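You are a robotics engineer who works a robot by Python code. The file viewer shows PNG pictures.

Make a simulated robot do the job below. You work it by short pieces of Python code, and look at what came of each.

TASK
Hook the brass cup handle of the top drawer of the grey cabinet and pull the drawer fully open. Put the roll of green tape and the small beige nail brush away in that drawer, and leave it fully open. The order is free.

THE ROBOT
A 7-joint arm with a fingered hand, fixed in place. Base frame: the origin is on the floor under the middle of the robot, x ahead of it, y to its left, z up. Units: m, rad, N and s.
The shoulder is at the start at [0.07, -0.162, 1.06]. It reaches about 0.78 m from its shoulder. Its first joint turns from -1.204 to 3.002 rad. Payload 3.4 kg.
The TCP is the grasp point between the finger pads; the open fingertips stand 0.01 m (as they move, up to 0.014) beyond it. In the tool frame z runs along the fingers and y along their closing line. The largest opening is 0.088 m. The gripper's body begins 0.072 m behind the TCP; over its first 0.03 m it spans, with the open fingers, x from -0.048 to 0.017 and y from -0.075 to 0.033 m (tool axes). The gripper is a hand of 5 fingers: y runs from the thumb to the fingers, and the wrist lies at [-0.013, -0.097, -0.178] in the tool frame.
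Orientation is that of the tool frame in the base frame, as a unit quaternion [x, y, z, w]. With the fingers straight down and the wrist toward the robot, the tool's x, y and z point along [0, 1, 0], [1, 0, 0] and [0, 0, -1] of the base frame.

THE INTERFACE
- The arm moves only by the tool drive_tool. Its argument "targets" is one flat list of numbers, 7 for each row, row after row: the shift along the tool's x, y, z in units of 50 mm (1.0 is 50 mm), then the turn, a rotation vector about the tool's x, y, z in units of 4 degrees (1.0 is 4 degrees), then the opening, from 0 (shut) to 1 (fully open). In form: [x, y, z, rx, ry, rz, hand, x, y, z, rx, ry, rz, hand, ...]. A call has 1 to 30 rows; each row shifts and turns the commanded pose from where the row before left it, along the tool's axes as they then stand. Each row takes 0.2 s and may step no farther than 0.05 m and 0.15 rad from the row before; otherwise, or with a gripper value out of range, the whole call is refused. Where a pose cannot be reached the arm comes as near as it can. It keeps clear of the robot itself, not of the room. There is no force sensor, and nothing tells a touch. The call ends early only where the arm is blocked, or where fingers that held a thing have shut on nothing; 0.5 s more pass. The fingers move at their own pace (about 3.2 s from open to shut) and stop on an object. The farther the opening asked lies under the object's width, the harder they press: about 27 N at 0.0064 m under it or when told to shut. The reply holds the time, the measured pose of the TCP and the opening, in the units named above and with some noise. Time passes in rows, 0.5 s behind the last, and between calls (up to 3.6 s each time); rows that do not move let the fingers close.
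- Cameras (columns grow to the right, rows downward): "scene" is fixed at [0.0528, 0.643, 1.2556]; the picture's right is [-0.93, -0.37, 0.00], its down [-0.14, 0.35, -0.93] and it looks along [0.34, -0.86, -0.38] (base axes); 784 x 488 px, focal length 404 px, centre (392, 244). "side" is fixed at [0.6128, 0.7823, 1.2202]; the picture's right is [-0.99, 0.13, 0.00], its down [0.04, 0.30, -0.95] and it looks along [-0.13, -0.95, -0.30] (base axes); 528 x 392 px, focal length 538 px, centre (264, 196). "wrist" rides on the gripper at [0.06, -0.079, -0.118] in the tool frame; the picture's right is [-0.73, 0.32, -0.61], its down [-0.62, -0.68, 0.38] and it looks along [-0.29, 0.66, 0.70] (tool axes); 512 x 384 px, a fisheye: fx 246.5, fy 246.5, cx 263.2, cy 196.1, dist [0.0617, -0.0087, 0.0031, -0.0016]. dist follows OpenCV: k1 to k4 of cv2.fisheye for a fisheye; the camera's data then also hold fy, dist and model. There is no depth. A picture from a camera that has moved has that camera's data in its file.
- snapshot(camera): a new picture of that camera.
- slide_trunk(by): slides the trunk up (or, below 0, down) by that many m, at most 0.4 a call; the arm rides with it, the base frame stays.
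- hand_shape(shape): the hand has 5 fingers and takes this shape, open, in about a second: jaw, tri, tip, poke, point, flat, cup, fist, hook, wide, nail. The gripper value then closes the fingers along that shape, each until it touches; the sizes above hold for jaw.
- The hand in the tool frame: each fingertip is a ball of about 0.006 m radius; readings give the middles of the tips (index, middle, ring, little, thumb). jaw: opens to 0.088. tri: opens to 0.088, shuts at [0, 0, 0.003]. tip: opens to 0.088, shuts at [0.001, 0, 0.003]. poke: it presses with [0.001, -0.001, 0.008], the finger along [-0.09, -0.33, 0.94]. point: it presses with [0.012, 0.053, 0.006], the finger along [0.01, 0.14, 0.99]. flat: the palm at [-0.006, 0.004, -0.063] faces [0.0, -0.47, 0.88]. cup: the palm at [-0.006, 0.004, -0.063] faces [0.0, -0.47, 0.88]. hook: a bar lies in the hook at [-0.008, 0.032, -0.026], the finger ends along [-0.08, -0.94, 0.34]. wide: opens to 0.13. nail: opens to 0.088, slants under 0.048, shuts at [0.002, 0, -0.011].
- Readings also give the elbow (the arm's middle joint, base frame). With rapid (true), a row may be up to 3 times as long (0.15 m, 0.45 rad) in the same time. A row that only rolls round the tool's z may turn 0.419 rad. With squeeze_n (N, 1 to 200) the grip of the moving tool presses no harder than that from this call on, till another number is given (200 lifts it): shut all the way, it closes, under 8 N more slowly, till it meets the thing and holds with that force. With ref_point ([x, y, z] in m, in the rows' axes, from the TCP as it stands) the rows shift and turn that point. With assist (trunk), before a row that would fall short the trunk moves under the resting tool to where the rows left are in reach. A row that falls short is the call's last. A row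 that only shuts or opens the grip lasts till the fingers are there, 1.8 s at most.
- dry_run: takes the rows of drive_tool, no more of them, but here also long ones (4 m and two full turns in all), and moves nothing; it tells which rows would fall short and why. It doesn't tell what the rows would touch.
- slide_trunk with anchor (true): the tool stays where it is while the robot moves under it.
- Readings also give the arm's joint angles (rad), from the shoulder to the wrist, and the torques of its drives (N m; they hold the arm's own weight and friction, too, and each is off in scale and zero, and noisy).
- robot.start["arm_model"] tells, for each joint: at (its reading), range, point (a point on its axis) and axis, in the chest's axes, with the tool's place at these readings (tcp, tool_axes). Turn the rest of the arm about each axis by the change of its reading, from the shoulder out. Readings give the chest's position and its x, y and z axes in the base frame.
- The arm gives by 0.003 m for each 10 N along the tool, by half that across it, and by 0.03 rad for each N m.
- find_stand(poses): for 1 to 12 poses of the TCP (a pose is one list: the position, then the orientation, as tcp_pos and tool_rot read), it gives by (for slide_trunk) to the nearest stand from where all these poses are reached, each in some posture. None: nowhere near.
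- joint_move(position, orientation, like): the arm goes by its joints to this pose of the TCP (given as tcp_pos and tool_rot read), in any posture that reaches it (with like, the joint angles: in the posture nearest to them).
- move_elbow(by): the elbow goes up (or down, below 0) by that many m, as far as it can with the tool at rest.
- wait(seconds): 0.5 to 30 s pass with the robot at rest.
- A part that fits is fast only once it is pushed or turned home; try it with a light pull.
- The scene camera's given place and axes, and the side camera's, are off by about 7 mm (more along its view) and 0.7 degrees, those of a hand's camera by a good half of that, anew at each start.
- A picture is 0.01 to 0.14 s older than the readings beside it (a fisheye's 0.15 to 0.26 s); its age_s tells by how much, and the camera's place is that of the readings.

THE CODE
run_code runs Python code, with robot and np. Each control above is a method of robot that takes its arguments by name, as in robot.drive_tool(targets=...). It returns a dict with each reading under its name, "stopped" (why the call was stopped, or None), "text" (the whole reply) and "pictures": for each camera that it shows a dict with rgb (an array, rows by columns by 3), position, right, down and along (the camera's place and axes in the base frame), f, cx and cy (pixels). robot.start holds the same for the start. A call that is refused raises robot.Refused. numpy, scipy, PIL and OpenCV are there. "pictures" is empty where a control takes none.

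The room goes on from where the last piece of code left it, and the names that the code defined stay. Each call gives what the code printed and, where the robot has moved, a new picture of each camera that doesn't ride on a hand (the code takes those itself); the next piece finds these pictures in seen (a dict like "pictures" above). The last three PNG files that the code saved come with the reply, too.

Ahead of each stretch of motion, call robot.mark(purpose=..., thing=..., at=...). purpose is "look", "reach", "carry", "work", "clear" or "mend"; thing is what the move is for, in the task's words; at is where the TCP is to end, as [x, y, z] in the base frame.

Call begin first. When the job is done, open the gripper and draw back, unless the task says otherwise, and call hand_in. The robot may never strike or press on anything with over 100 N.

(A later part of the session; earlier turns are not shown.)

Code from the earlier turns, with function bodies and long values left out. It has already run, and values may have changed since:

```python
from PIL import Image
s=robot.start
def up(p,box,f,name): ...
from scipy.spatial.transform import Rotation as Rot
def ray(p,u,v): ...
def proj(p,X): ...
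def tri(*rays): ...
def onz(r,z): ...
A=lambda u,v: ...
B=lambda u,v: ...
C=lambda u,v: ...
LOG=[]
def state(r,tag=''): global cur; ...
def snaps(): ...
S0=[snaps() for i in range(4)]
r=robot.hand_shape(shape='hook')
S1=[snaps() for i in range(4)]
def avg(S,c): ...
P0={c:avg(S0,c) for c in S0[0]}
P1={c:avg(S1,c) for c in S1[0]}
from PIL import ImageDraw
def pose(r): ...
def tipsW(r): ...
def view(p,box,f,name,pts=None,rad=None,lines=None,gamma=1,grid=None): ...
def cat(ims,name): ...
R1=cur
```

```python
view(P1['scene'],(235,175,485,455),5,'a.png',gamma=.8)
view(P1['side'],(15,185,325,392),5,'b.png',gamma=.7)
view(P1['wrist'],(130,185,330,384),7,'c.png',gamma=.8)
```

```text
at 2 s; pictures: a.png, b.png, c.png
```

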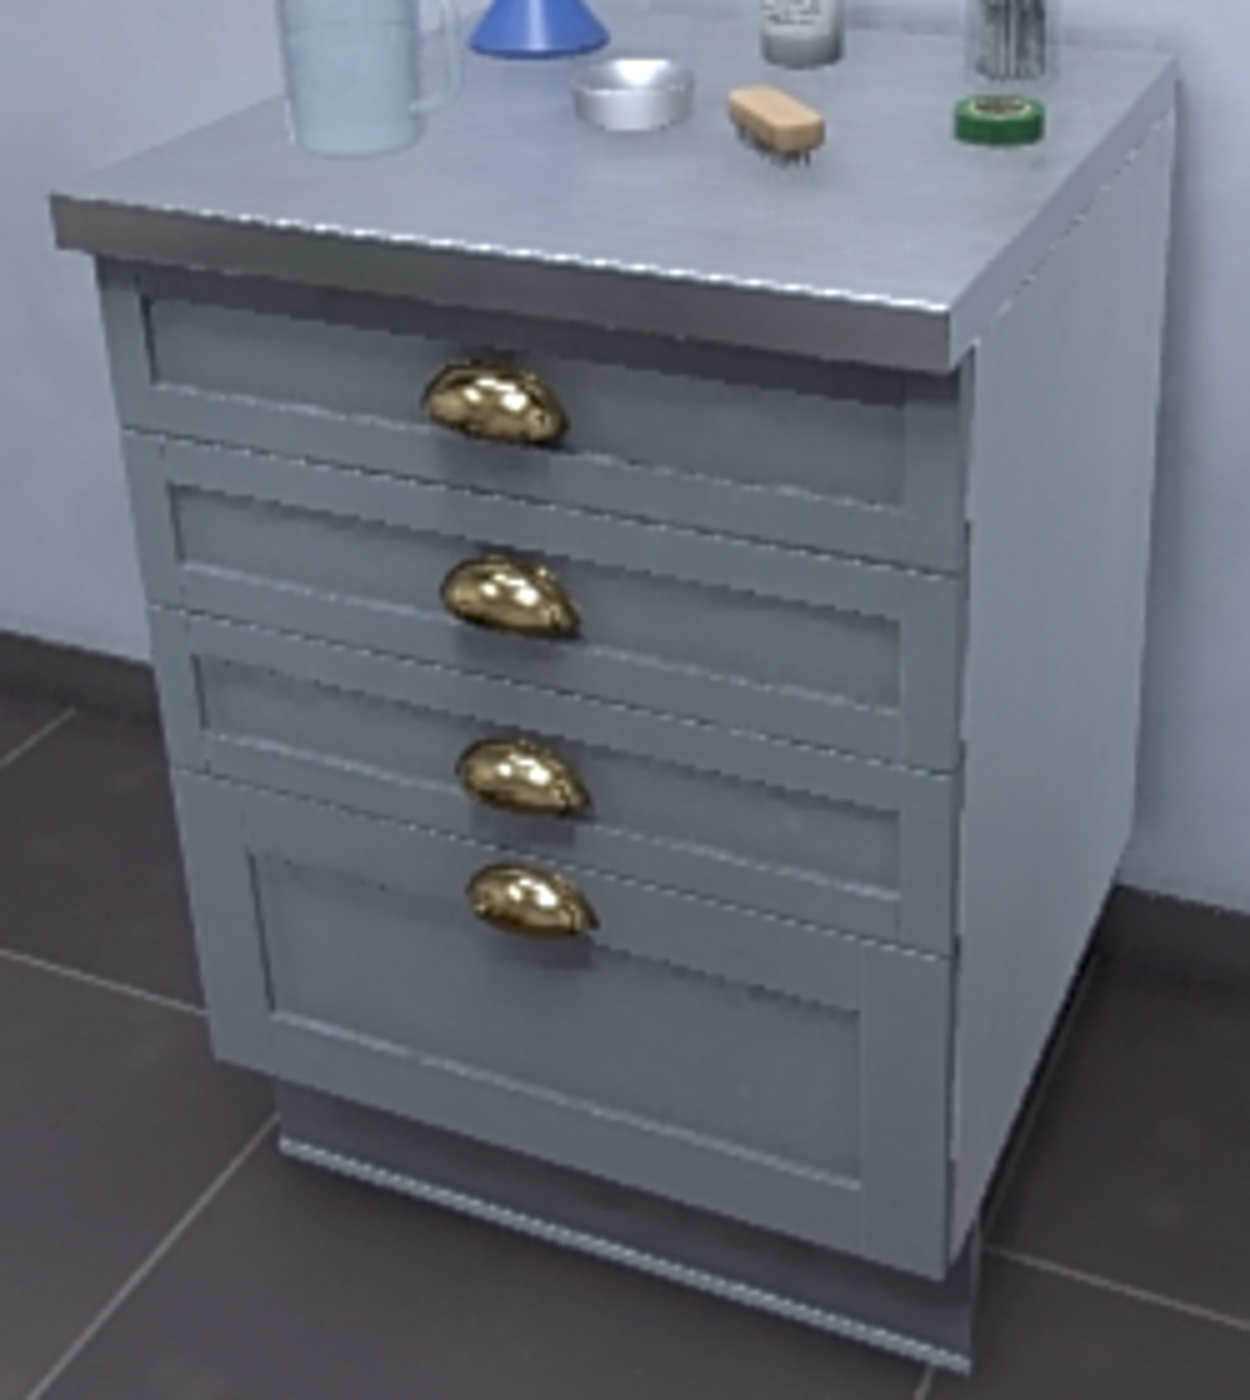

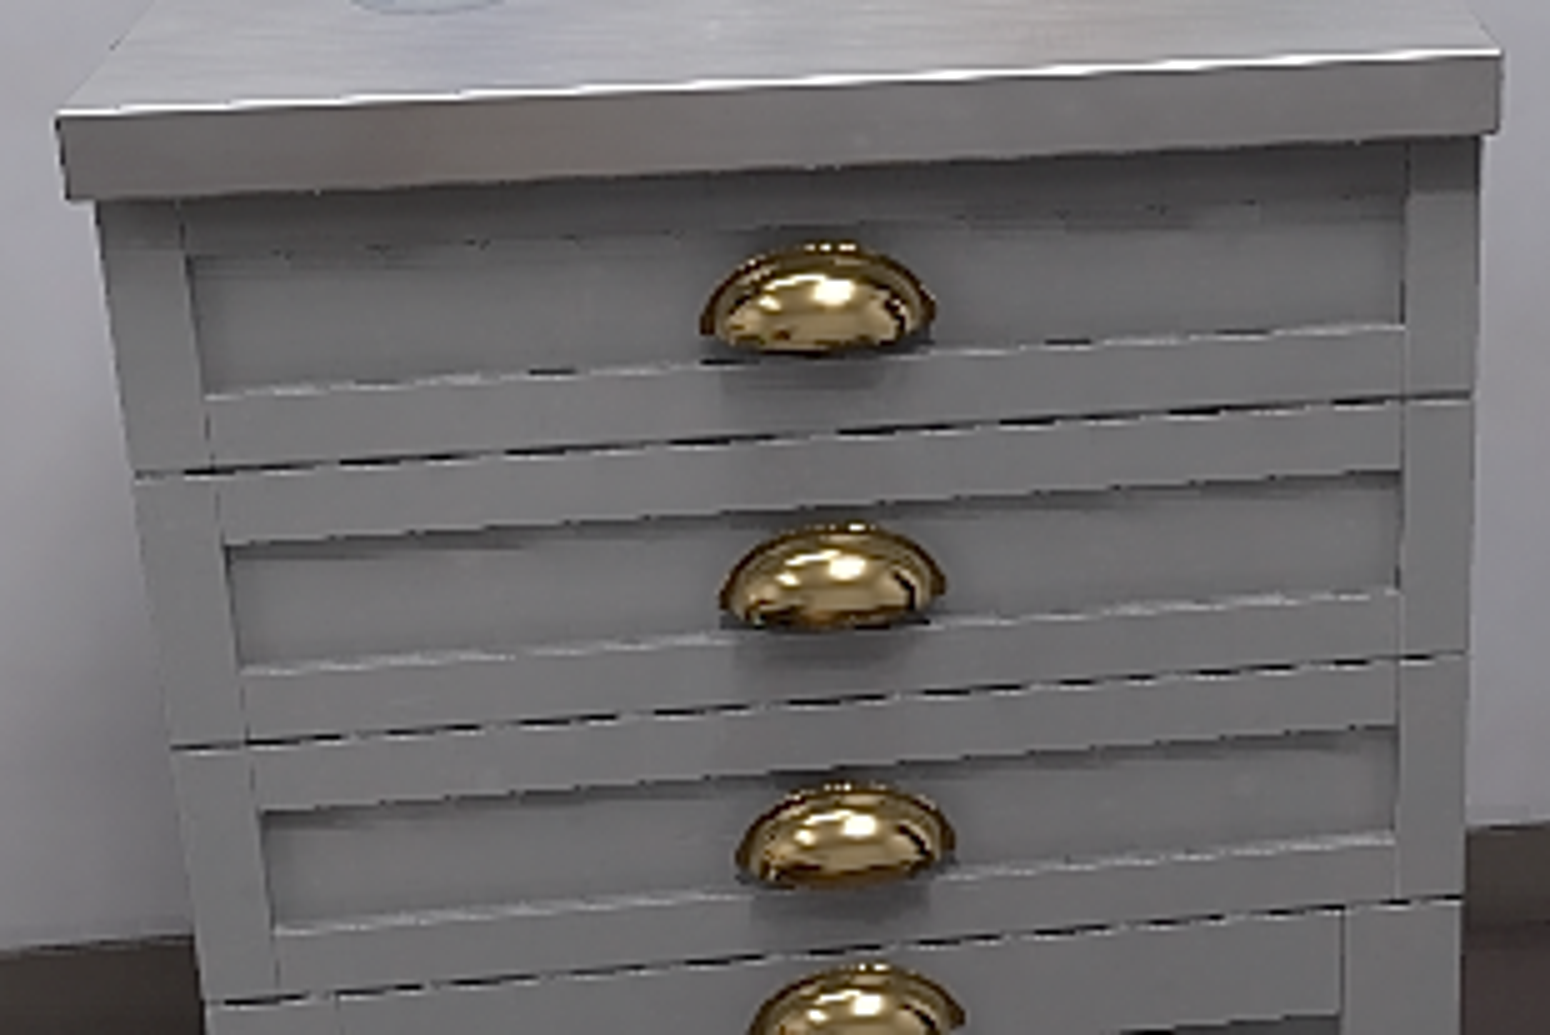

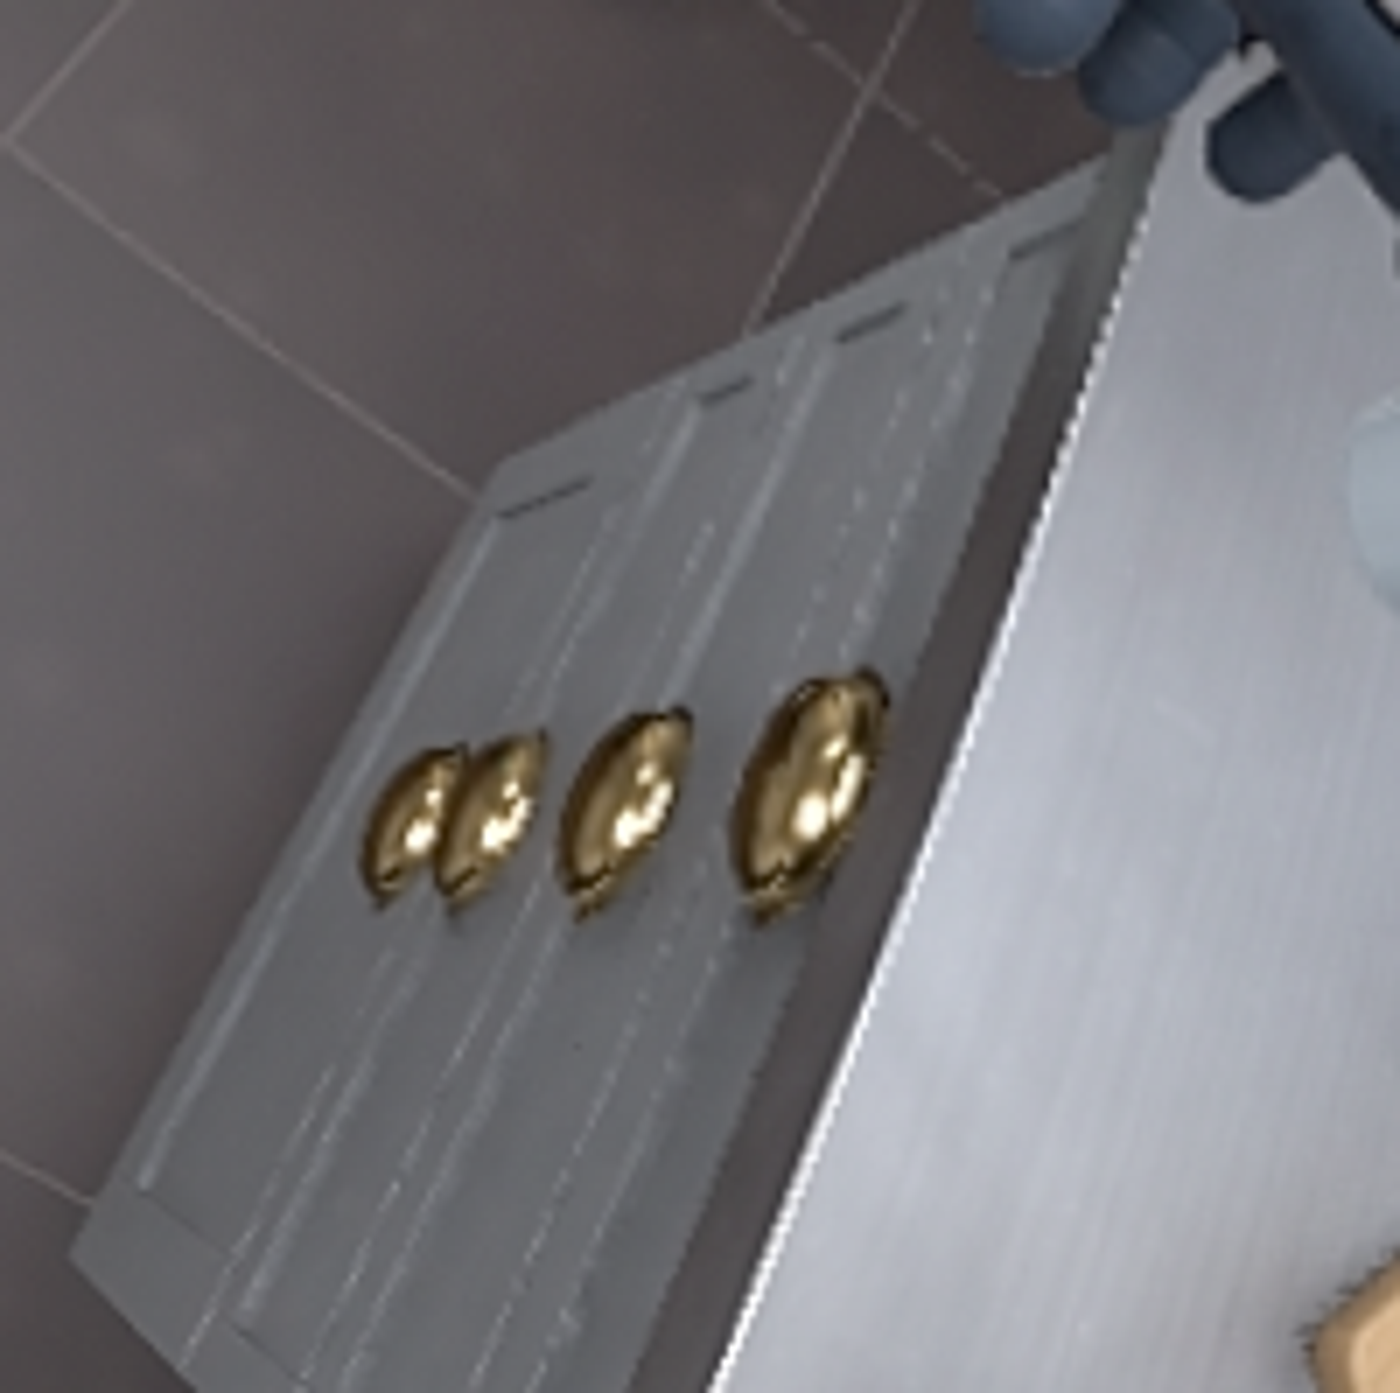

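```python
from scipy.optimize import least_squares
def px(box,f): return lambda u,v: np.array([box[0]+u/f-.5,box[1]+v/f-.5])
def corr(p,d):
    M=np.stack([p['right'],p['down'],p['along']],1)
    U,_,Vt=np.linalg.svd(M);M=U@Vt
    M2=M@Rot.from_rotvec(d[3:]).as_matrix()
    q=dict(p);q['position']=p['position']+M@d[:3];q['right'],q['down'],q['along']=M2.T
    return q
G0=dict(xc=.657,yf=-.37,yaw=0,wt=.305,wd=.303,oh=.03,zt=.862,zu=.825,z1=.678,pitch=.142,zb=.1,yb=-.57,zh=.735,fa=.054,fc=.044,a=.047,b=.032,c=.037,yh=0.0,yp=-.07)
names=list(G0)
class NS: pass
def unpack(x):
    g=NS(); 
    for i,n in enumerate(names): setattr(g,n,x[18+i])
    g.d={'scene':x[:6],'side':x[6:12],'wrist':x[12:18]}
    c,s_=np.cos(g.yaw),np.sin(g.yaw)
    g.W=lambda P:np.atleast_2d(P)@np.array([[c,s_,0],[-s_,c,0],[0,0,1]])+[g.xc,g.yf,0]
    return g
OBS=[]  # (cam, picture, fn(g)->world point(s), pixel, sigma)
def ob(cam,p,fn,uv,sg=.5): OBS.append((cam,p,fn,np.array(uv,float),sg))
a5=px((235,175),5);b5=px((15,185),5);c7=px((130,185),7)
a14=px((305,230),14);b12=px((140,220),12);c12=px((170,260),12)
sc,sd,wr=P1['scene'],P1['side'],P1['wrist']
def three(fn,a=None,b=None,c=None,sg=.5):
    if a is not None: ob('scene',sc,fn,a,sg)
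    if b is not None: ob('side',sd,fn,b,sg)
    if c is not None: ob('wrist',wr,fn,c,sg)
three(lambda g:g.W([g.wt,g.oh,g.zt]),a5(50,194),b5(56,114))
three(lambda g:g.W([-g.wt,g.oh,g.zt]),a5(951,308),b5(1502,51))
three(lambda g:g.W([g.wt,g.oh,g.zu]),a5(57,247),b5(68,200))
three(lambda g:g.W([-g.wt,g.oh,g.zu]),a5(950,372),b5(1498,132))
three(lambda g:g.W([-g.wt,g.yb,g.zt]),a5(1177,58),sg=1)
three(lambda g:g.W([g.wd,0,g.z1]),a5(123,427),b5(134,476))
three(lambda g:g.W([-g.wd,0,g.z1]),a5(957,576),b5(1472,396))
three(lambda g:g.W([g.wd,0,g.z1-g.pitch]),a5(148,604),b5(171,748))
three(lambda g:g.W([-g.wd,0,g.z1-g.pitch]),a5(953,774),b5(1466,654))
three(lambda g:g.W([g.wd,0,g.z1-2*g.pitch]),a5(172,767),b5(205,1003))
three(lambda g:g.W([-g.wd,0,g.z1-2*g.pitch]),a5(950,958),b5(1461,898))
three(lambda g:g.W([g.wd,0,g.zb]),a5(216,1059),None,c7(499,464))
three(lambda g:g.W([-g.wd,0,g.zb]),a5(944,1280),None,c7(68,1254))
three(lambda g:g.W([-g.wd,g.yp,0]),a5(969,1375),sg=1)
three(lambda g:g.W([g.wd,g.yp,0]),a5(281,1153),sg=1)
edge=lambda g:g.W(np.linspace([-g.wt,g.oh,g.zt],[g.wt,g.oh,g.zt],40))
for uv in[(716,1388),(872,1000),(1003,640),(1140,235)]: three(edge,c=c7(*uv))
edge2=lambda g:g.W(np.linspace([g.wd,0,g.zb],[g.wd,0,g.zu],40))
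for uv in[(745,336),(1100,156)]: three(edge2,c=c7(*uv))
three(lambda g:g.W(np.linspace([-g.wd,0,g.zb],[-g.wd,0,g.zu],40)),c=c7(195,1388))
three(lambda g:g.W([g.fa,g.yh,g.zh]),None,b12(181,385),c12(997,243),.7)
three(lambda g:g.W([-g.fa,g.yh,g.zh]),a14(618,438),b12(750,350),c12(815,692),.7)
three(lambda g:g.W([g.fa,g.yh,g.zh-g.pitch]),None,b12(226,1042),c12(680,311),.7)
three(lambda g:g.W([-g.fa,g.yh,g.zh-g.pitch]),a14(648,990),b12(773,1005),c12(510,684),.7)
three(lambda g:g.W([-g.fa,g.yh,g.zh-2*g.pitch]),None,b5(957,858),c12(294,674),.7)
three(lambda g:g.W([0,g.yh,g.zh+g.fc]),None,b12(462,168))
three(lambda g:g.W([0,g.yh,g.zh+g.fc-g.pitch]),None,b12(497,842))
th=np.linspace(0,np.pi,40)
def rim(k=0,dy=lambda g:0): return lambda g:g.W(np.stack([g.a*np.cos(th),dy(g)+g.yh+g.b*np.sin(th),0*th+g.zh-k*g.pitch],1))
for uv in[(772,540),(800,405),(790,625),(890,280)]: three(rim(0),c=c12(*uv))
for uv in[(474,560),(510,440),(590,337)]: three(rim(1),c=c12(*uv))
for uv in[(440,436),(280,422),(640,412)]: three(rim(0),b=b12(*uv),sg=.7)
for uv in[(480,1100),(330,1088),(660,1075)]: three(rim(1),b=b12(*uv),sg=.7)
for uv in[(400,463),(520,478),(260,420)]: three(rim(0),a=a14(*uv),sg=.7)
for uv in[(430,1003),(560,1016),(300,955)]: three(rim(1),a=a14(*uv),sg=.7)
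# fingertips (offset seen between projected ball and picture)
T0=tipsW(s);T1=tipsW(R1)
for X,off in[(T0[4],(1.0,-.2)),(T0[0],(1.0,-.3)),(T1[3],(0,-.2)),(T1[2],(.2,.3))]:
    ob('scene',sc,(lambda X:lambda g:X[None])(X),proj(sc,X)[0]+off,.8)
for X,off in[(T0[4],(-.9,-2.0)),(T0[0],(-1.7,-2.2)),(T1[1],(-2.3,-1.8))]:
    ob('side',sd,(lambda X:lambda g:X[None])(X),proj(sd,X)[0]+off,.8)
def res(x,verbose=False):
    g=unpack(x);out=[];cache={}
    for cam,p,fn,uv,sg in OBS:
        if id(p) not in cache: cache[id(p)]=corr(p,g.d[cam])
        U=proj(cache[id(p)],fn(g))
        if len(U)==1: e=U[0]-uv
        else:
            a,b=U[:-1],U[1:];d=b-a;t=np.clip(((uv-a)*d).sum(1)/((d*d).sum(1)+1e-12),0,1);q=a+t[:,None]*d
            i=np.argmin(((q-uv)**2).sum(1));e=np.array([np.sign(d[i,0]*(uv-q[i])[1]-d[i,1]*(uv-q[i])[0])*np.linalg.norm(uv-q[i])])
        if verbose and np.abs(e).max()>1.5*sg: print(cam,uv,e)
        out+=list(e/sg)
    pr=np.array([.005,.005,.008,.008,.008,.008])
    out+=list(x[:6]/pr)+list(x[6:12]/pr)+list(x[12:18]/(pr*.6))
    out+=[(g.fa-g.a-.007)/.002,g.yh/.003]
    return np.array(out)
def fit(x0=None):
    if x0 is None: x0=np.r_[np.zeros(18),[G0[n] for n in names]]
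    sol=least_squares(res,x0,x_scale=.01,loss='soft_l1',f_scale=2)
    sd_=np.sqrt(np.diag(np.linalg.pinv(sol.jac.T@sol.jac)))
    print(sol.cost,len(sol.fun));print(sol.x[:18].reshape(3,6))
    print(', '.join(f'{n} {sol.x[18+i]:.4f}±{sd_[18+i]:.4f}' for i,n in enumerate(names)))
    res(sol.x,True);return sol.x
XF=fit();g=unpack(XF)
```

```text
code7:88: RuntimeWarning: invalid value encountered in sqrt
  sd_=np.sqrt(np.diag(np.linalg.pinv(sol.jac.T@sol.jac)))
21.0082794813438 142
[[ 0.0038  0.0012 -0.0014 -0.0022 -0.0096  0.013 ]
 [-0.0021  0.0009  0.0029 -0.0019  0.005   0.002 ]
 [ 0.0014  0.0054  0.0035 -0.0051  0.0022 -0.0015]]
xc 0.6508±0.0016, yf -0.3423±0.0034, yaw 0.0003±0.0036, wt 0.3005±0.0014, wd 0.2982±0.0013, oh 0.0277±0.0018, zt 0.8680±0.0017, zu 0.8310±0.0018, z1 0.6924±0.0023, pitch 0.1361±0.0008, zb 0.1503±0.0048, yb -0.5428±0.0136, zh 0.7427±0.0021, fa 0.0519±0.0006, fc 0.0399±0.0011, a 0.0459±0.0013, b 0.0274±0.0012, c -0.2166±nan, yh -0.0010±0.0014, yp -0.0592±0.0050
side [205.9 356.1] [ 0.0085 -1.7204]
at 2 s; pictures: none, as the robot has not moved
```

```python
def cc(p,cam): return corr(p,g.d[cam])
p1,Rm1=pose(R1)
def ontool(cam,p,uv,x,pp=p1,RR=Rm1):
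    o,d=ray(cc(p,cam),*uv);o=RR.T@(o-pp);d=RR.T@d
    return o+d*(x-o[0])/d[0]
view(cc(P1['side'],'side'),(188,0,288,72),15,'a.png',tipsW(R1),.006,gamma=.55)
view(cc(P1['scene'],'scene'),(270,45,365,138),13,'b.png',tipsW(R1),.006,gamma=.55)
view(cc(P1['wrist'],'wrist'),(240,100,380,250),7,'c.png',tipsW(R1),.006,gamma=.6)
AM=s['arm_model'];Q0=np.array(AM['at']);RG=np.array(AM['range']);PT=np.array(AM['point']);AX=np.array(AM['axis']);AX/=np.linalg.norm(AX,axis=1)[:,None]
def rod(a,t):
    K=np.array([[0,-a[2],a[1]],[a[2],0,-a[0]],[-a[1],a[0],0]]);return np.eye(3)+np.sin(t)*K+(1-np.cos(t))*K@K
CH=np.array(s['chest axes']).T
def fk(q,h=1.0594):
    R=CH.copy();t=np.array([.0009,-.0007,h]);J=[]
    for i in range(7):
        J.append((R@PT[i]+t,R@AX[i]))
        Ri=rod(AX[i],q[i]-Q0[i]);t=t+R@(PT[i]-Ri@PT[i]);R=R@Ri
    return R@np.array(AM['tcp'])+t,R@np.array(AM['tool_axes']).T,J
print(fk(Q0)[:2])
for q4 in(.035,.1,.2,.3,.4,.5,.6):
    q=Q0.copy();q[3]=q4;J=fk(q)[2];print(q4,np.linalg.norm(J[5][0]-J[1][0]))
```

```text
(array([ 0.5376, -0.1015,  1.1544]), array([[ 0.0015,  1.    ,  0.0003],
       [ 1.    , -0.0015, -0.0003],
       [-0.0003,  0.0003, -1.    ]]))
0.035 0.5709885576654481
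0.1 0.5722174444104207
0.2 0.5729358575470059
0.3 0.5722321055763614
0.4 0.5701079842898163
0.5 0.566568914569651
0.6 0.561623931924083
at 2 s; pictures: a.png, b.png, c.png
```

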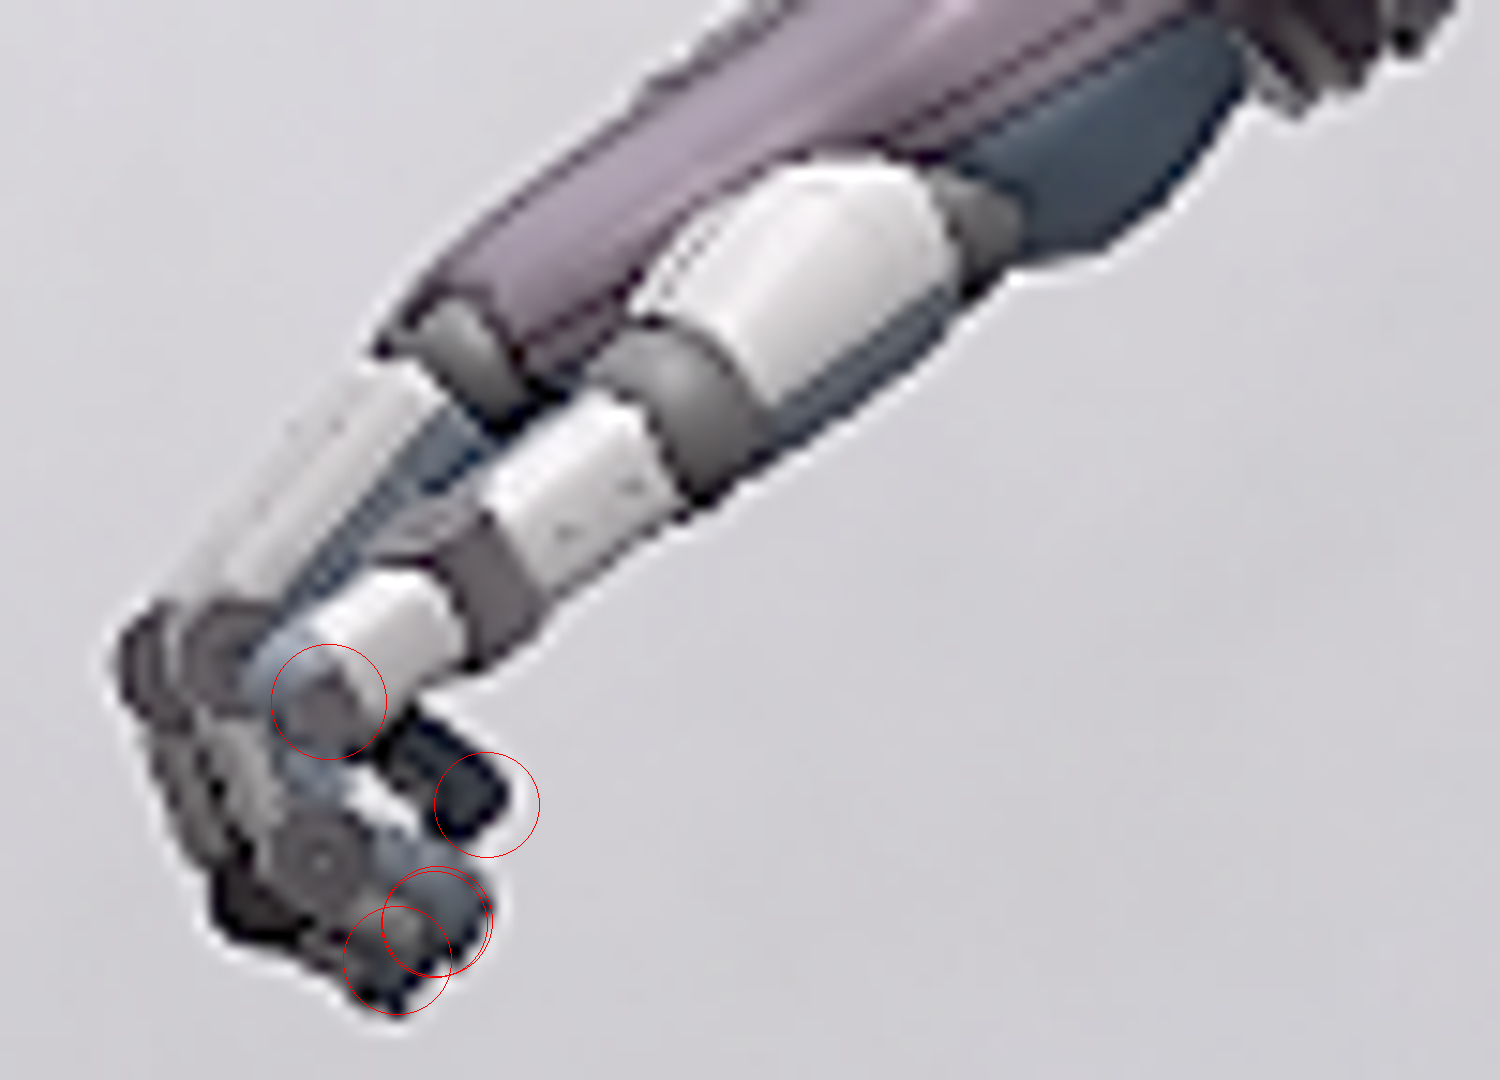

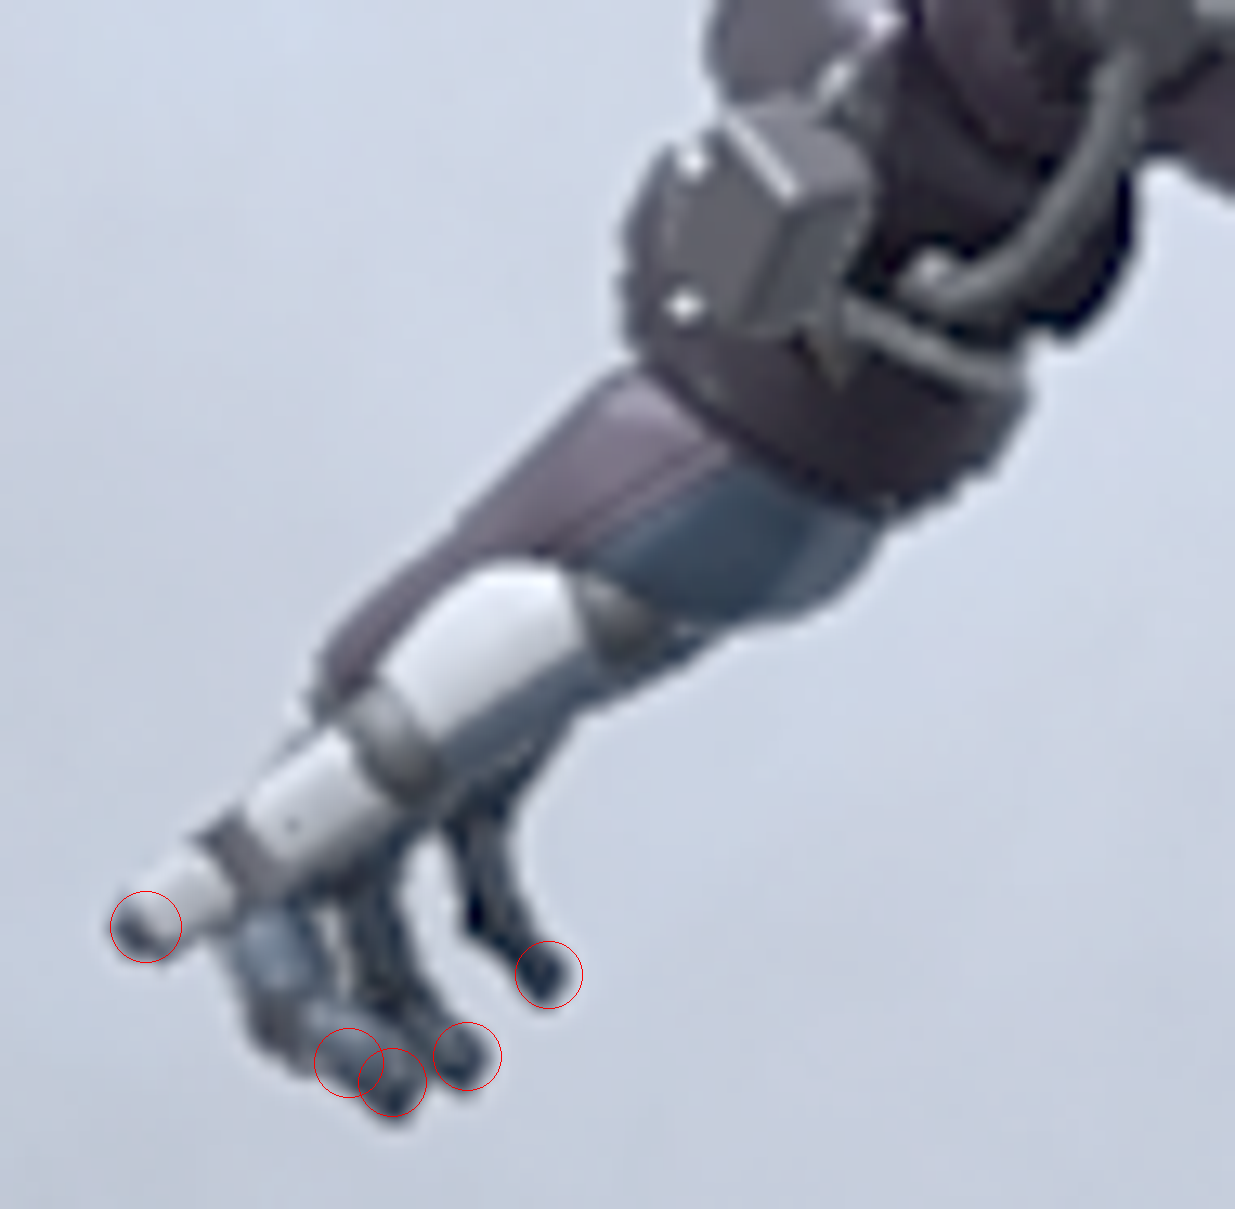

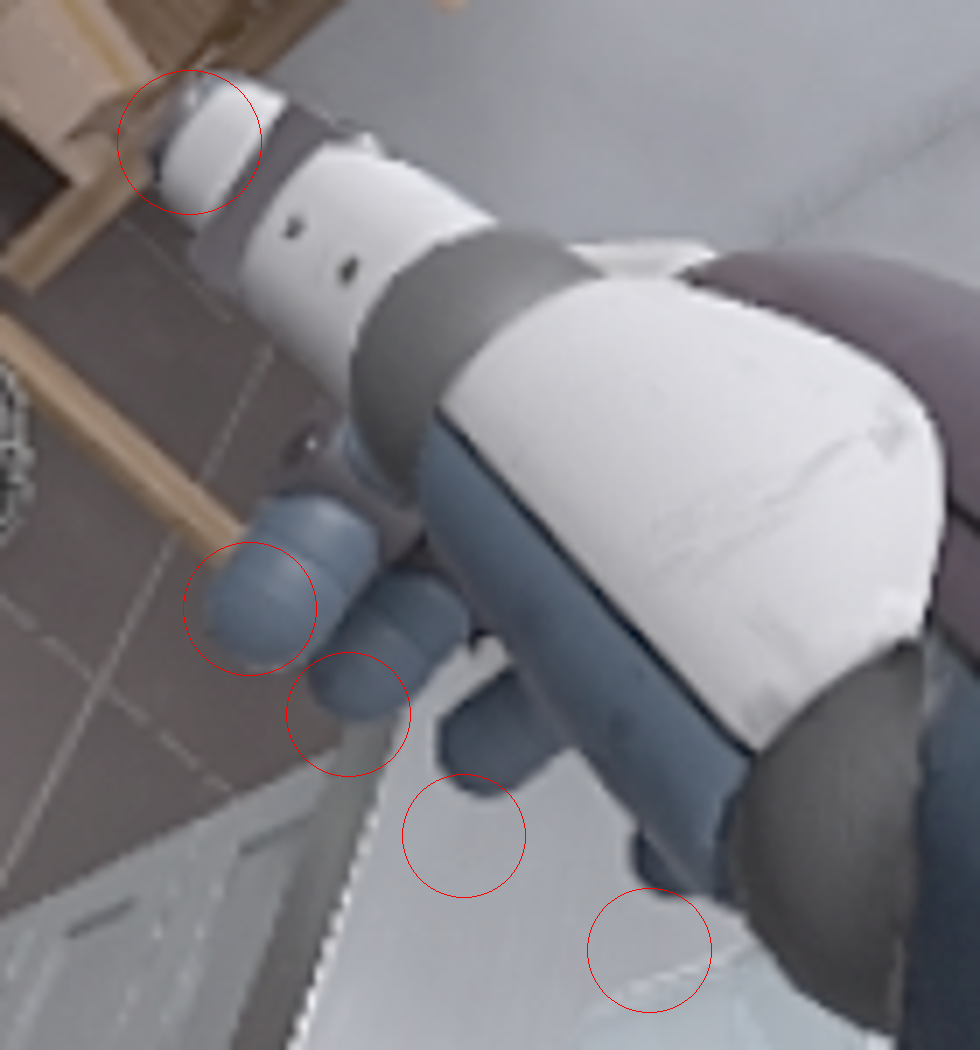

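```python
r=robot.snapshot(camera='side');print(r['text'])
z15=px((188,0),15)
for n,uv,x in[('iMCP',(475,360),.008),('iPIP',(238,660),.008),('iDIP',(322,858),.008),('itip',(437,918),.008),('mPIP',(170,665),-.009),('mDIP',(262,895),-.009),('mtip',(400,965),-.009),('ltip',(465,797),-.04),('tIP',(465,580),.034),('tMCP',(680,400),.026),('tCMC',(960,215),.012)]:
    print(n,ontool('side',P1['side'],z15(*uv),x))
print([a for a in dir(robot) if not a.startswith('_')])
```

```text
taken
iMCP [ 0.008   0.0242 -0.0695]
iPIP [ 0.008   0.0496 -0.0399]
iDIP [ 0.008   0.0416 -0.0199]
itip [ 0.008   0.0297 -0.0137]
mPIP [-0.009   0.0562 -0.039 ]
mDIP [-0.009   0.0474 -0.0153]
mtip [-0.009   0.0329 -0.0078]
ltip [-0.04    0.0237 -0.0238]
tIP [ 0.034   0.0273 -0.0483]
tMCP [ 0.026   0.0046 -0.0655]
tCMC [ 0.012  -0.0259 -0.0836]
['Refused', 'start']
at 2 s; pictures: none, as the robot has not moved
```

```python
from scipy.spatial import cKDTree
from scipy.optimize import minimize
FING={'i':[(0.008,0.024,-0.0695),(0.008,0.0496,-0.040),(0.008,0.0416,-0.020),(0.0076,0.0297,-0.0133)],
'm':[(-0.008,0.026,-0.069),(-0.008,0.056,-0.039),(-0.008,0.0474,-0.0153),(-0.0089,0.0332,-0.0083)],
'r':[(-0.022,0.021,-0.071),(-0.023,0.050,-0.040),(-0.024,0.042,-0.018),(-0.0242,0.0283,-0.0111)],
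'l':[(-0.036,0.013,-0.073),(-0.038,0.038,-0.047),(-0.039,0.033,-0.030),(-0.0402,0.0213,-0.0229)],
't':[(0.012,-0.026,-0.084),(0.026,0.0046,-0.0655),(0.034,0.027,-0.048),(0.0405,0.0416,-0.0368)]}
RAD={'i':(.009,.0063,.0058,.0055),'m':(.009,.0063,.0058,.0055),'r':(.009,.006,.0055,.0052),'l':(.009,.0055,.005,.0048),'t':(.014,.01,.0075,.0065)}
def spheres(F):
    P=[];Rr=[];N=[]
    for k,v in F.items():
        v=np.array(v)
        for j in range(3):
            for t in np.linspace(0,1,6)[(1 if j else 0):]:
                P.append(v[j]*(1-t)+v[j+1]*t);Rr.append(RAD[k][j]*(1-t)+RAD[k][j+1]*t);N.append(k)
    return np.array(P),np.array(Rr),np.array(N)
HP,HR,HN=spheres(FING)
ca,cb,cz=.045,.0264,.033
U_,V_=np.meshgrid(np.linspace(0,np.pi,110),np.linspace(0,np.pi/2,45))
CUP=np.stack([ca*np.cos(U_)*np.cos(V_),cb*np.sin(U_)*np.cos(V_),cz*np.sin(V_)],-1).reshape(-1,3)
gx=np.arange(-.08,.0801,.001);gy=np.arange(-.01,.0601,.001);gz=np.arange(-.04,.0601,.001)
GD=cKDTree(CUP).query(np.stack(np.meshgrid(gx,gy,gz,indexing='ij'),-1).reshape(-1,3))[0].reshape(len(gx),len(gy),len(gz))-.001
from scipy.ndimage import map_coordinates
def cupd(P): return map_coordinates(GD,((P.reshape(-1,3)-[gx[0],gy[0],gz[0]])/.001).T,order=1,mode='nearest').reshape(P.shape[:-1])
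RB=np.array([[-1,0,0],[0,0,-1],[0,-1,0]],float).T
def ori(psi,th_,phi):  # yaw toward +x, pitch up, roll index up (deg)
    return Rot.from_euler('z',psi,degrees=True).as_matrix()@Rot.from_euler('y',phi,degrees=True).as_matrix()@Rot.from_euler('x',-th_,degrees=True).as_matrix()@RB
WR=np.array([-.013,-.097,-.178]);ITIP=np.array(FING['i'][3])
XX,YY,ZZ=np.meshgrid(np.arange(-.024,.0121,.003),np.arange(.007,.0201,.001),[.010],indexing='ij');CAND=np.stack([XX,YY,ZZ],-1).reshape(-1,3)
rows=[]
for psi in range(10,61,5):
  for th_ in range(10,71,5):
    for phi in range(-10,61,5):
        R=ori(psi,th_,phi);P=((HP-ITIP)@R.T)[None]+CAND[:,None]
        cl=np.minimum(cupd(P),P[...,1])-HR;m=cl.min(1);i=m.argmax()
        w=R@(WR-ITIP)+CAND[i]+[g.xc,g.yf,g.zh];dx=w[0]-.07
        if dx<.568: rows.append((psi,th_,phi,m[i]*1000,*CAND[i][:2]*1000,np.sqrt(.568**2-dx**2)-.161-w[1],w[2]))
rows=np.array(rows)
for lo in np.arange(.2,.46,.02):
    k=rows[(rows[:,6]>lo)];k=k[np.argsort(-k[:,3])[:3]];print(round(lo,2));print(k.round(3))
```

```text
0.2
[[25.    30.    40.     2.487 -9.    15.     0.205  0.76 ]
 [25.    35.    40.     2.284 -9.    15.     0.231  0.747]
 [30.    25.    40.     2.13  -9.    14.     0.221  0.774]]
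0.22
[[25.    35.    40.     2.284 -9.    15.     0.231  0.747]
 [30.    25.    40.     2.13  -9.    14.     0.221  0.774]
 [30.    30.    50.     1.795 -6.    15.     0.238  0.755]]
0.24
[[30.    30.    45.     1.673 -9.    16.     0.243  0.758]
 [30.    30.    40.     1.673 -9.    16.     0.244  0.76 ]
 [25.    40.    40.     1.652 -9.    16.     0.255  0.733]]
0.26
[[30.    35.    50.     1.077 -6.    17.     0.264  0.743]
 [25.    45.    50.     0.831 -6.    17.     0.283  0.72 ]
 [30.    35.    45.     0.743 -9.    17.     0.267  0.745]]
0.28
[[ 25.     45.     50.      0.831  -6.     17.      0.283   0.72 ]
 [ 35.     20.    -10.      0.625  -3.     11.      0.319   0.818]
 [ 25.     45.     45.      0.622  -9.     17.      0.282   0.719]]
0.3
[[ 35.     20.    -10.      0.625  -3.     11.      0.319   0.818]
 [ 35.     25.    -10.      0.435  -3.     11.      0.314   0.801]
 [ 35.     15.     -5.      0.391  -6.     12.      0.314   0.834]]
0.32
[[ 35.     15.    -10.      0.336  -6.     11.      0.328   0.835]
 [ 35.     10.     -5.      0.104  -9.     12.      0.321   0.85 ]
 [ 40.     10.     -5.      0.037 -15.     11.      0.359   0.85 ]]
0.34
[[ 40.     10.     -5.      0.037 -15.     11.      0.359   0.85 ]
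 [ 40.     10.      0.     -0.089 -15.     12.      0.344   0.849]
 [ 40.     15.     -5.     -0.144 -15.     12.      0.356   0.834]]
0.36
[[ 40.     15.    -10.     -0.232 -15.     11.      0.369   0.835]
 [ 40.     10.    -10.     -0.259 -12.     10.      0.37    0.851]
 [ 40.     20.    -10.     -0.323 -18.     12.      0.367   0.818]]
0.38
[[ 50.     25.    -10.     -1.274   6.     19.      0.382   0.801]
 [ 55.     30.    -10.     -1.643  -3.     20.      0.415   0.783]
 [ 50.     20.    -10.     -1.755   3.     19.      0.389   0.818]]
0.4
[[ 55.     30.    -10.     -1.643  -3.     20.      0.415   0.783]
 [ 55.     25.    -10.     -1.762  -0.     19.      0.416   0.801]
 [ 55.     20.    -10.     -1.773  -3.     19.      0.422   0.818]]
0.42
[[ 55.     20.    -10.     -1.773  -3.     19.      0.422   0.818]
 [ 55.     15.    -10.     -2.248  -3.     19.      0.425   0.835]
 [ 55.     15.     -5.     -2.58   -9.     19.      0.421   0.834]]
0.44
[[ 60.     20.    -10.     -2.663  -3.     20.      0.446   0.818]
 [ 60.     15.    -10.     -3.106  -9.     19.      0.455   0.835]
 [ 60.     10.    -10.     -3.266  -9.     19.      0.456   0.851]]
at 2 s; pictures: none, as the robot has not moved
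```

```python
p0_,Rm0=pose(s)
z10=px((190,25),10)
for n,uv,x in[('iPIP',(218,240),.006),('iDIP',(170,372),.006),('mPIP',(108,208),-.008),('mDIP',(103,372),-.008),('tIP',(733,328),0),('tMCP',(672,155),0)]:
    print(n,ontool('side',P0['side'],z10(*uv),x,p0_,Rm0))
view(cc(P0['side'],'side'),(188,0,288,80),13,'a.png',tipsW(s),.006,gamma=.55)
view(cc(P0['scene'],'scene'),(275,0,555,200),5,'b.png',[j[0] for j in fk(Q0)[2]][1::2],.05,gamma=.55)
view(cc(P0['wrist'],'wrist'),(195,130,400,345),5,'c.png',tipsW(s),.006,gamma=.6)
```

```text
iPIP [ 0.006   0.0372 -0.0323]
iDIP [ 0.006   0.0453 -0.0122]
mPIP [-0.008   0.0538 -0.0368]
mDIP [-0.008   0.0555 -0.0115]
tIP [ 0.     -0.0452 -0.0178]
tMCP [ 0.     -0.0355 -0.0446]
at 2 s; pictures: a.png, b.png, c.png
```

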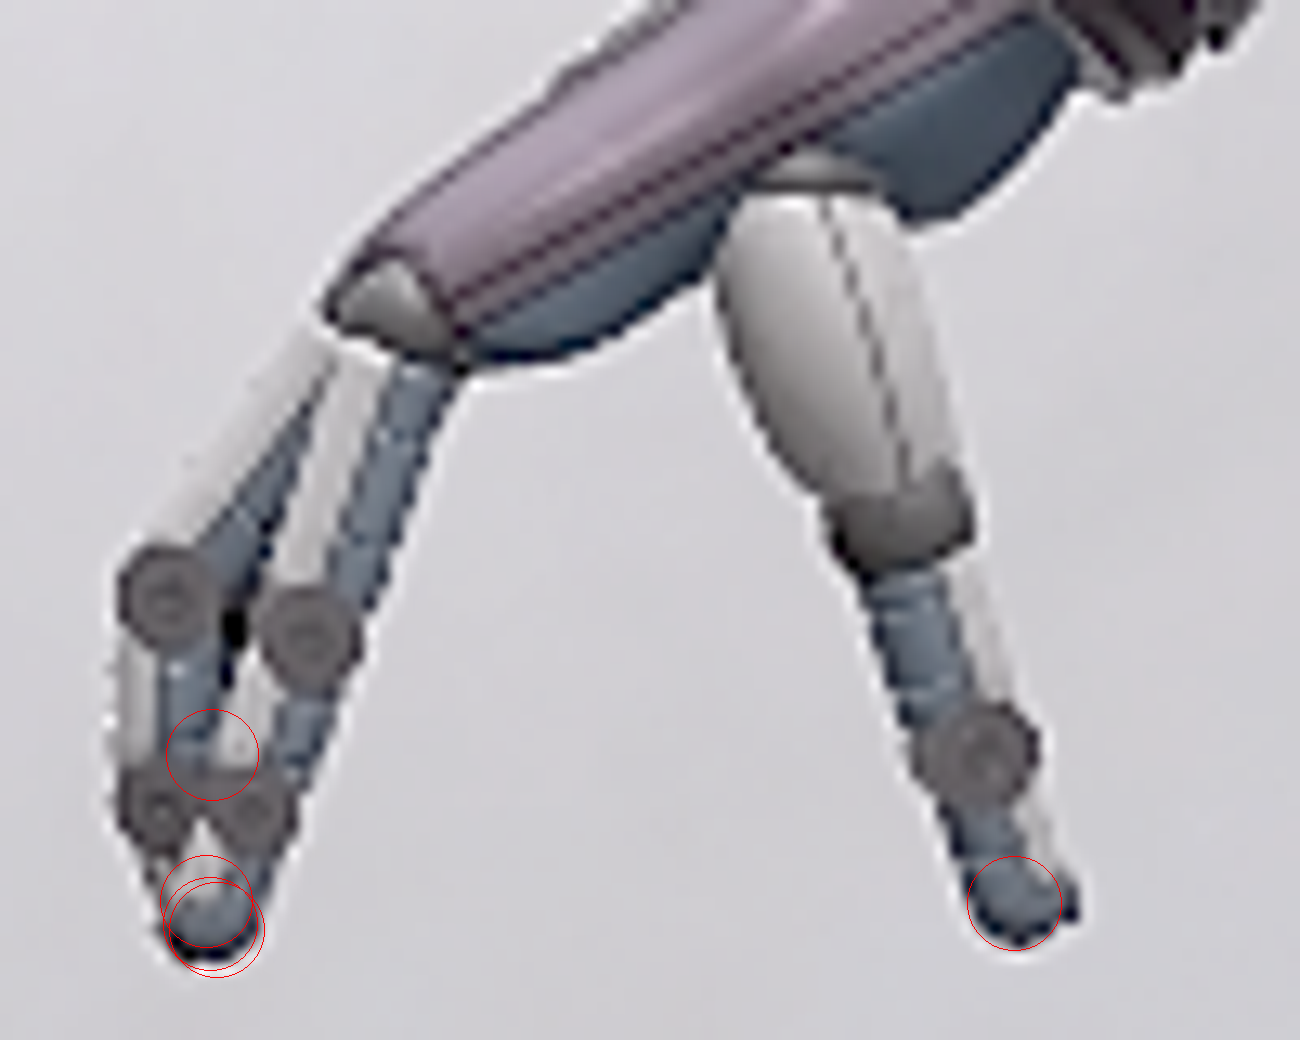

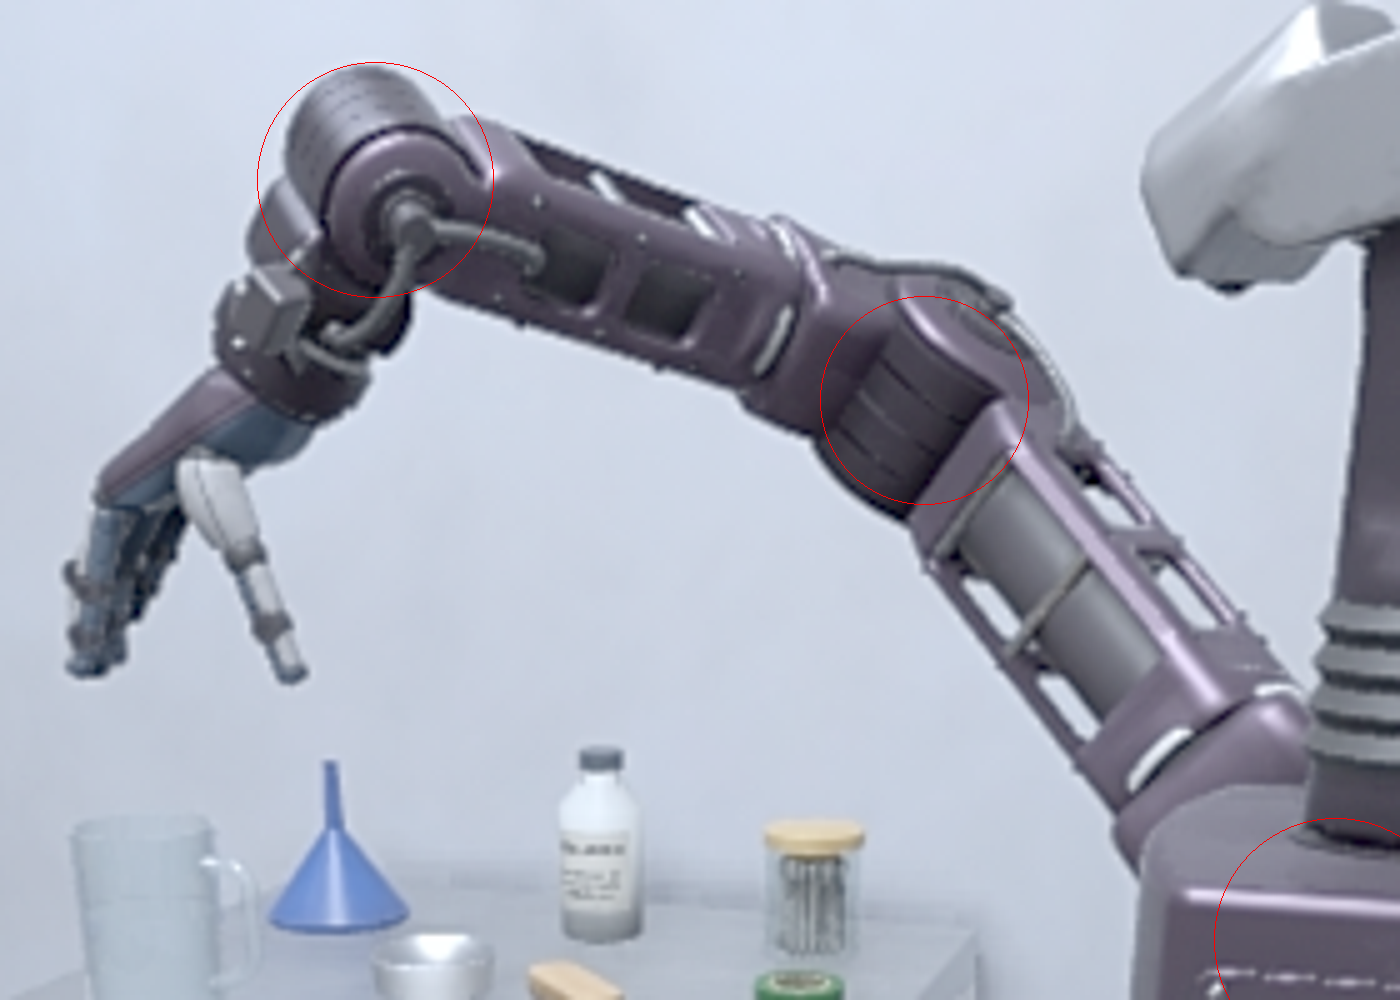

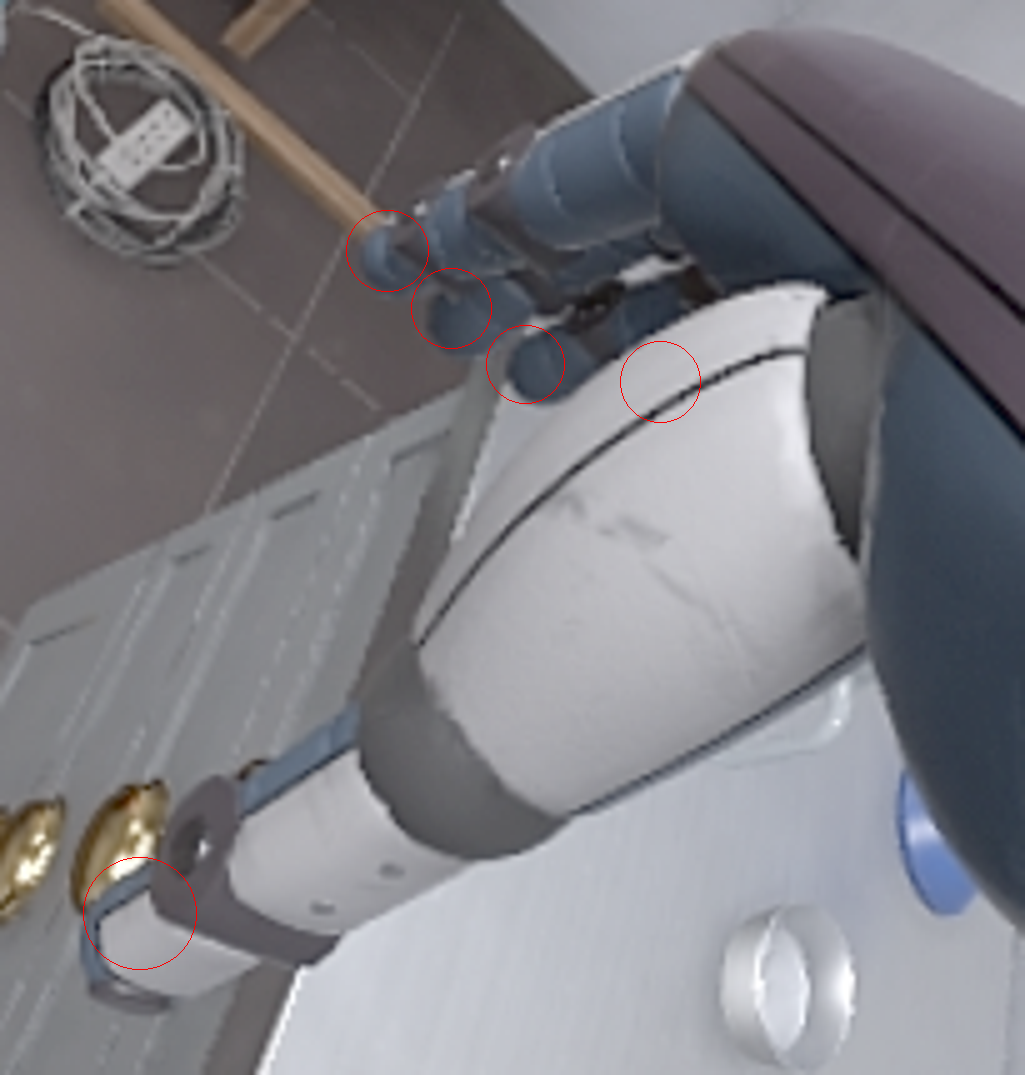

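```python
t,R,J=fk(np.zeros(7))
print(t,R)
for p,a in J: print(p,a)
print(RG)
```

```text
[ 0.0405 -0.1483  0.289 ] [[ 0.0002  0.7987 -0.6018]
 [ 1.     -0.0001  0.0002]
 [ 0.     -0.6018 -0.7987]]
[ 0.0701 -0.0943  1.0594] [-0.0002 -1.      0.    ]
[ 0.0701 -0.1608  1.0594] [-1.      0.0002  0.    ]
[ 0.0701 -0.1609  0.9667] [-0. -0. -1.]
[ 0.0985 -0.1609  0.7505] [-0.0002 -1.      0.0001]
[ 0.07   -0.1609  0.6668] [ 0.0001 -0.0001 -1.    ]
[ 0.0701 -0.1609  0.4893] [-0.0003 -1.      0.0001]
[ 0.0701 -0.1609  0.4343] [ 0. -0. -1.]
[[-1.1519  2.9671]
 [-0.4014  2.5656]
 [-2.5656  2.5656]
 [ 0.0349  2.5133]
 [-2.8623  2.8623]
 [-1.4137  1.4137]
 [-3.002   3.002 ]]
at 2 s; pictures: none, as the robot has not moved
```

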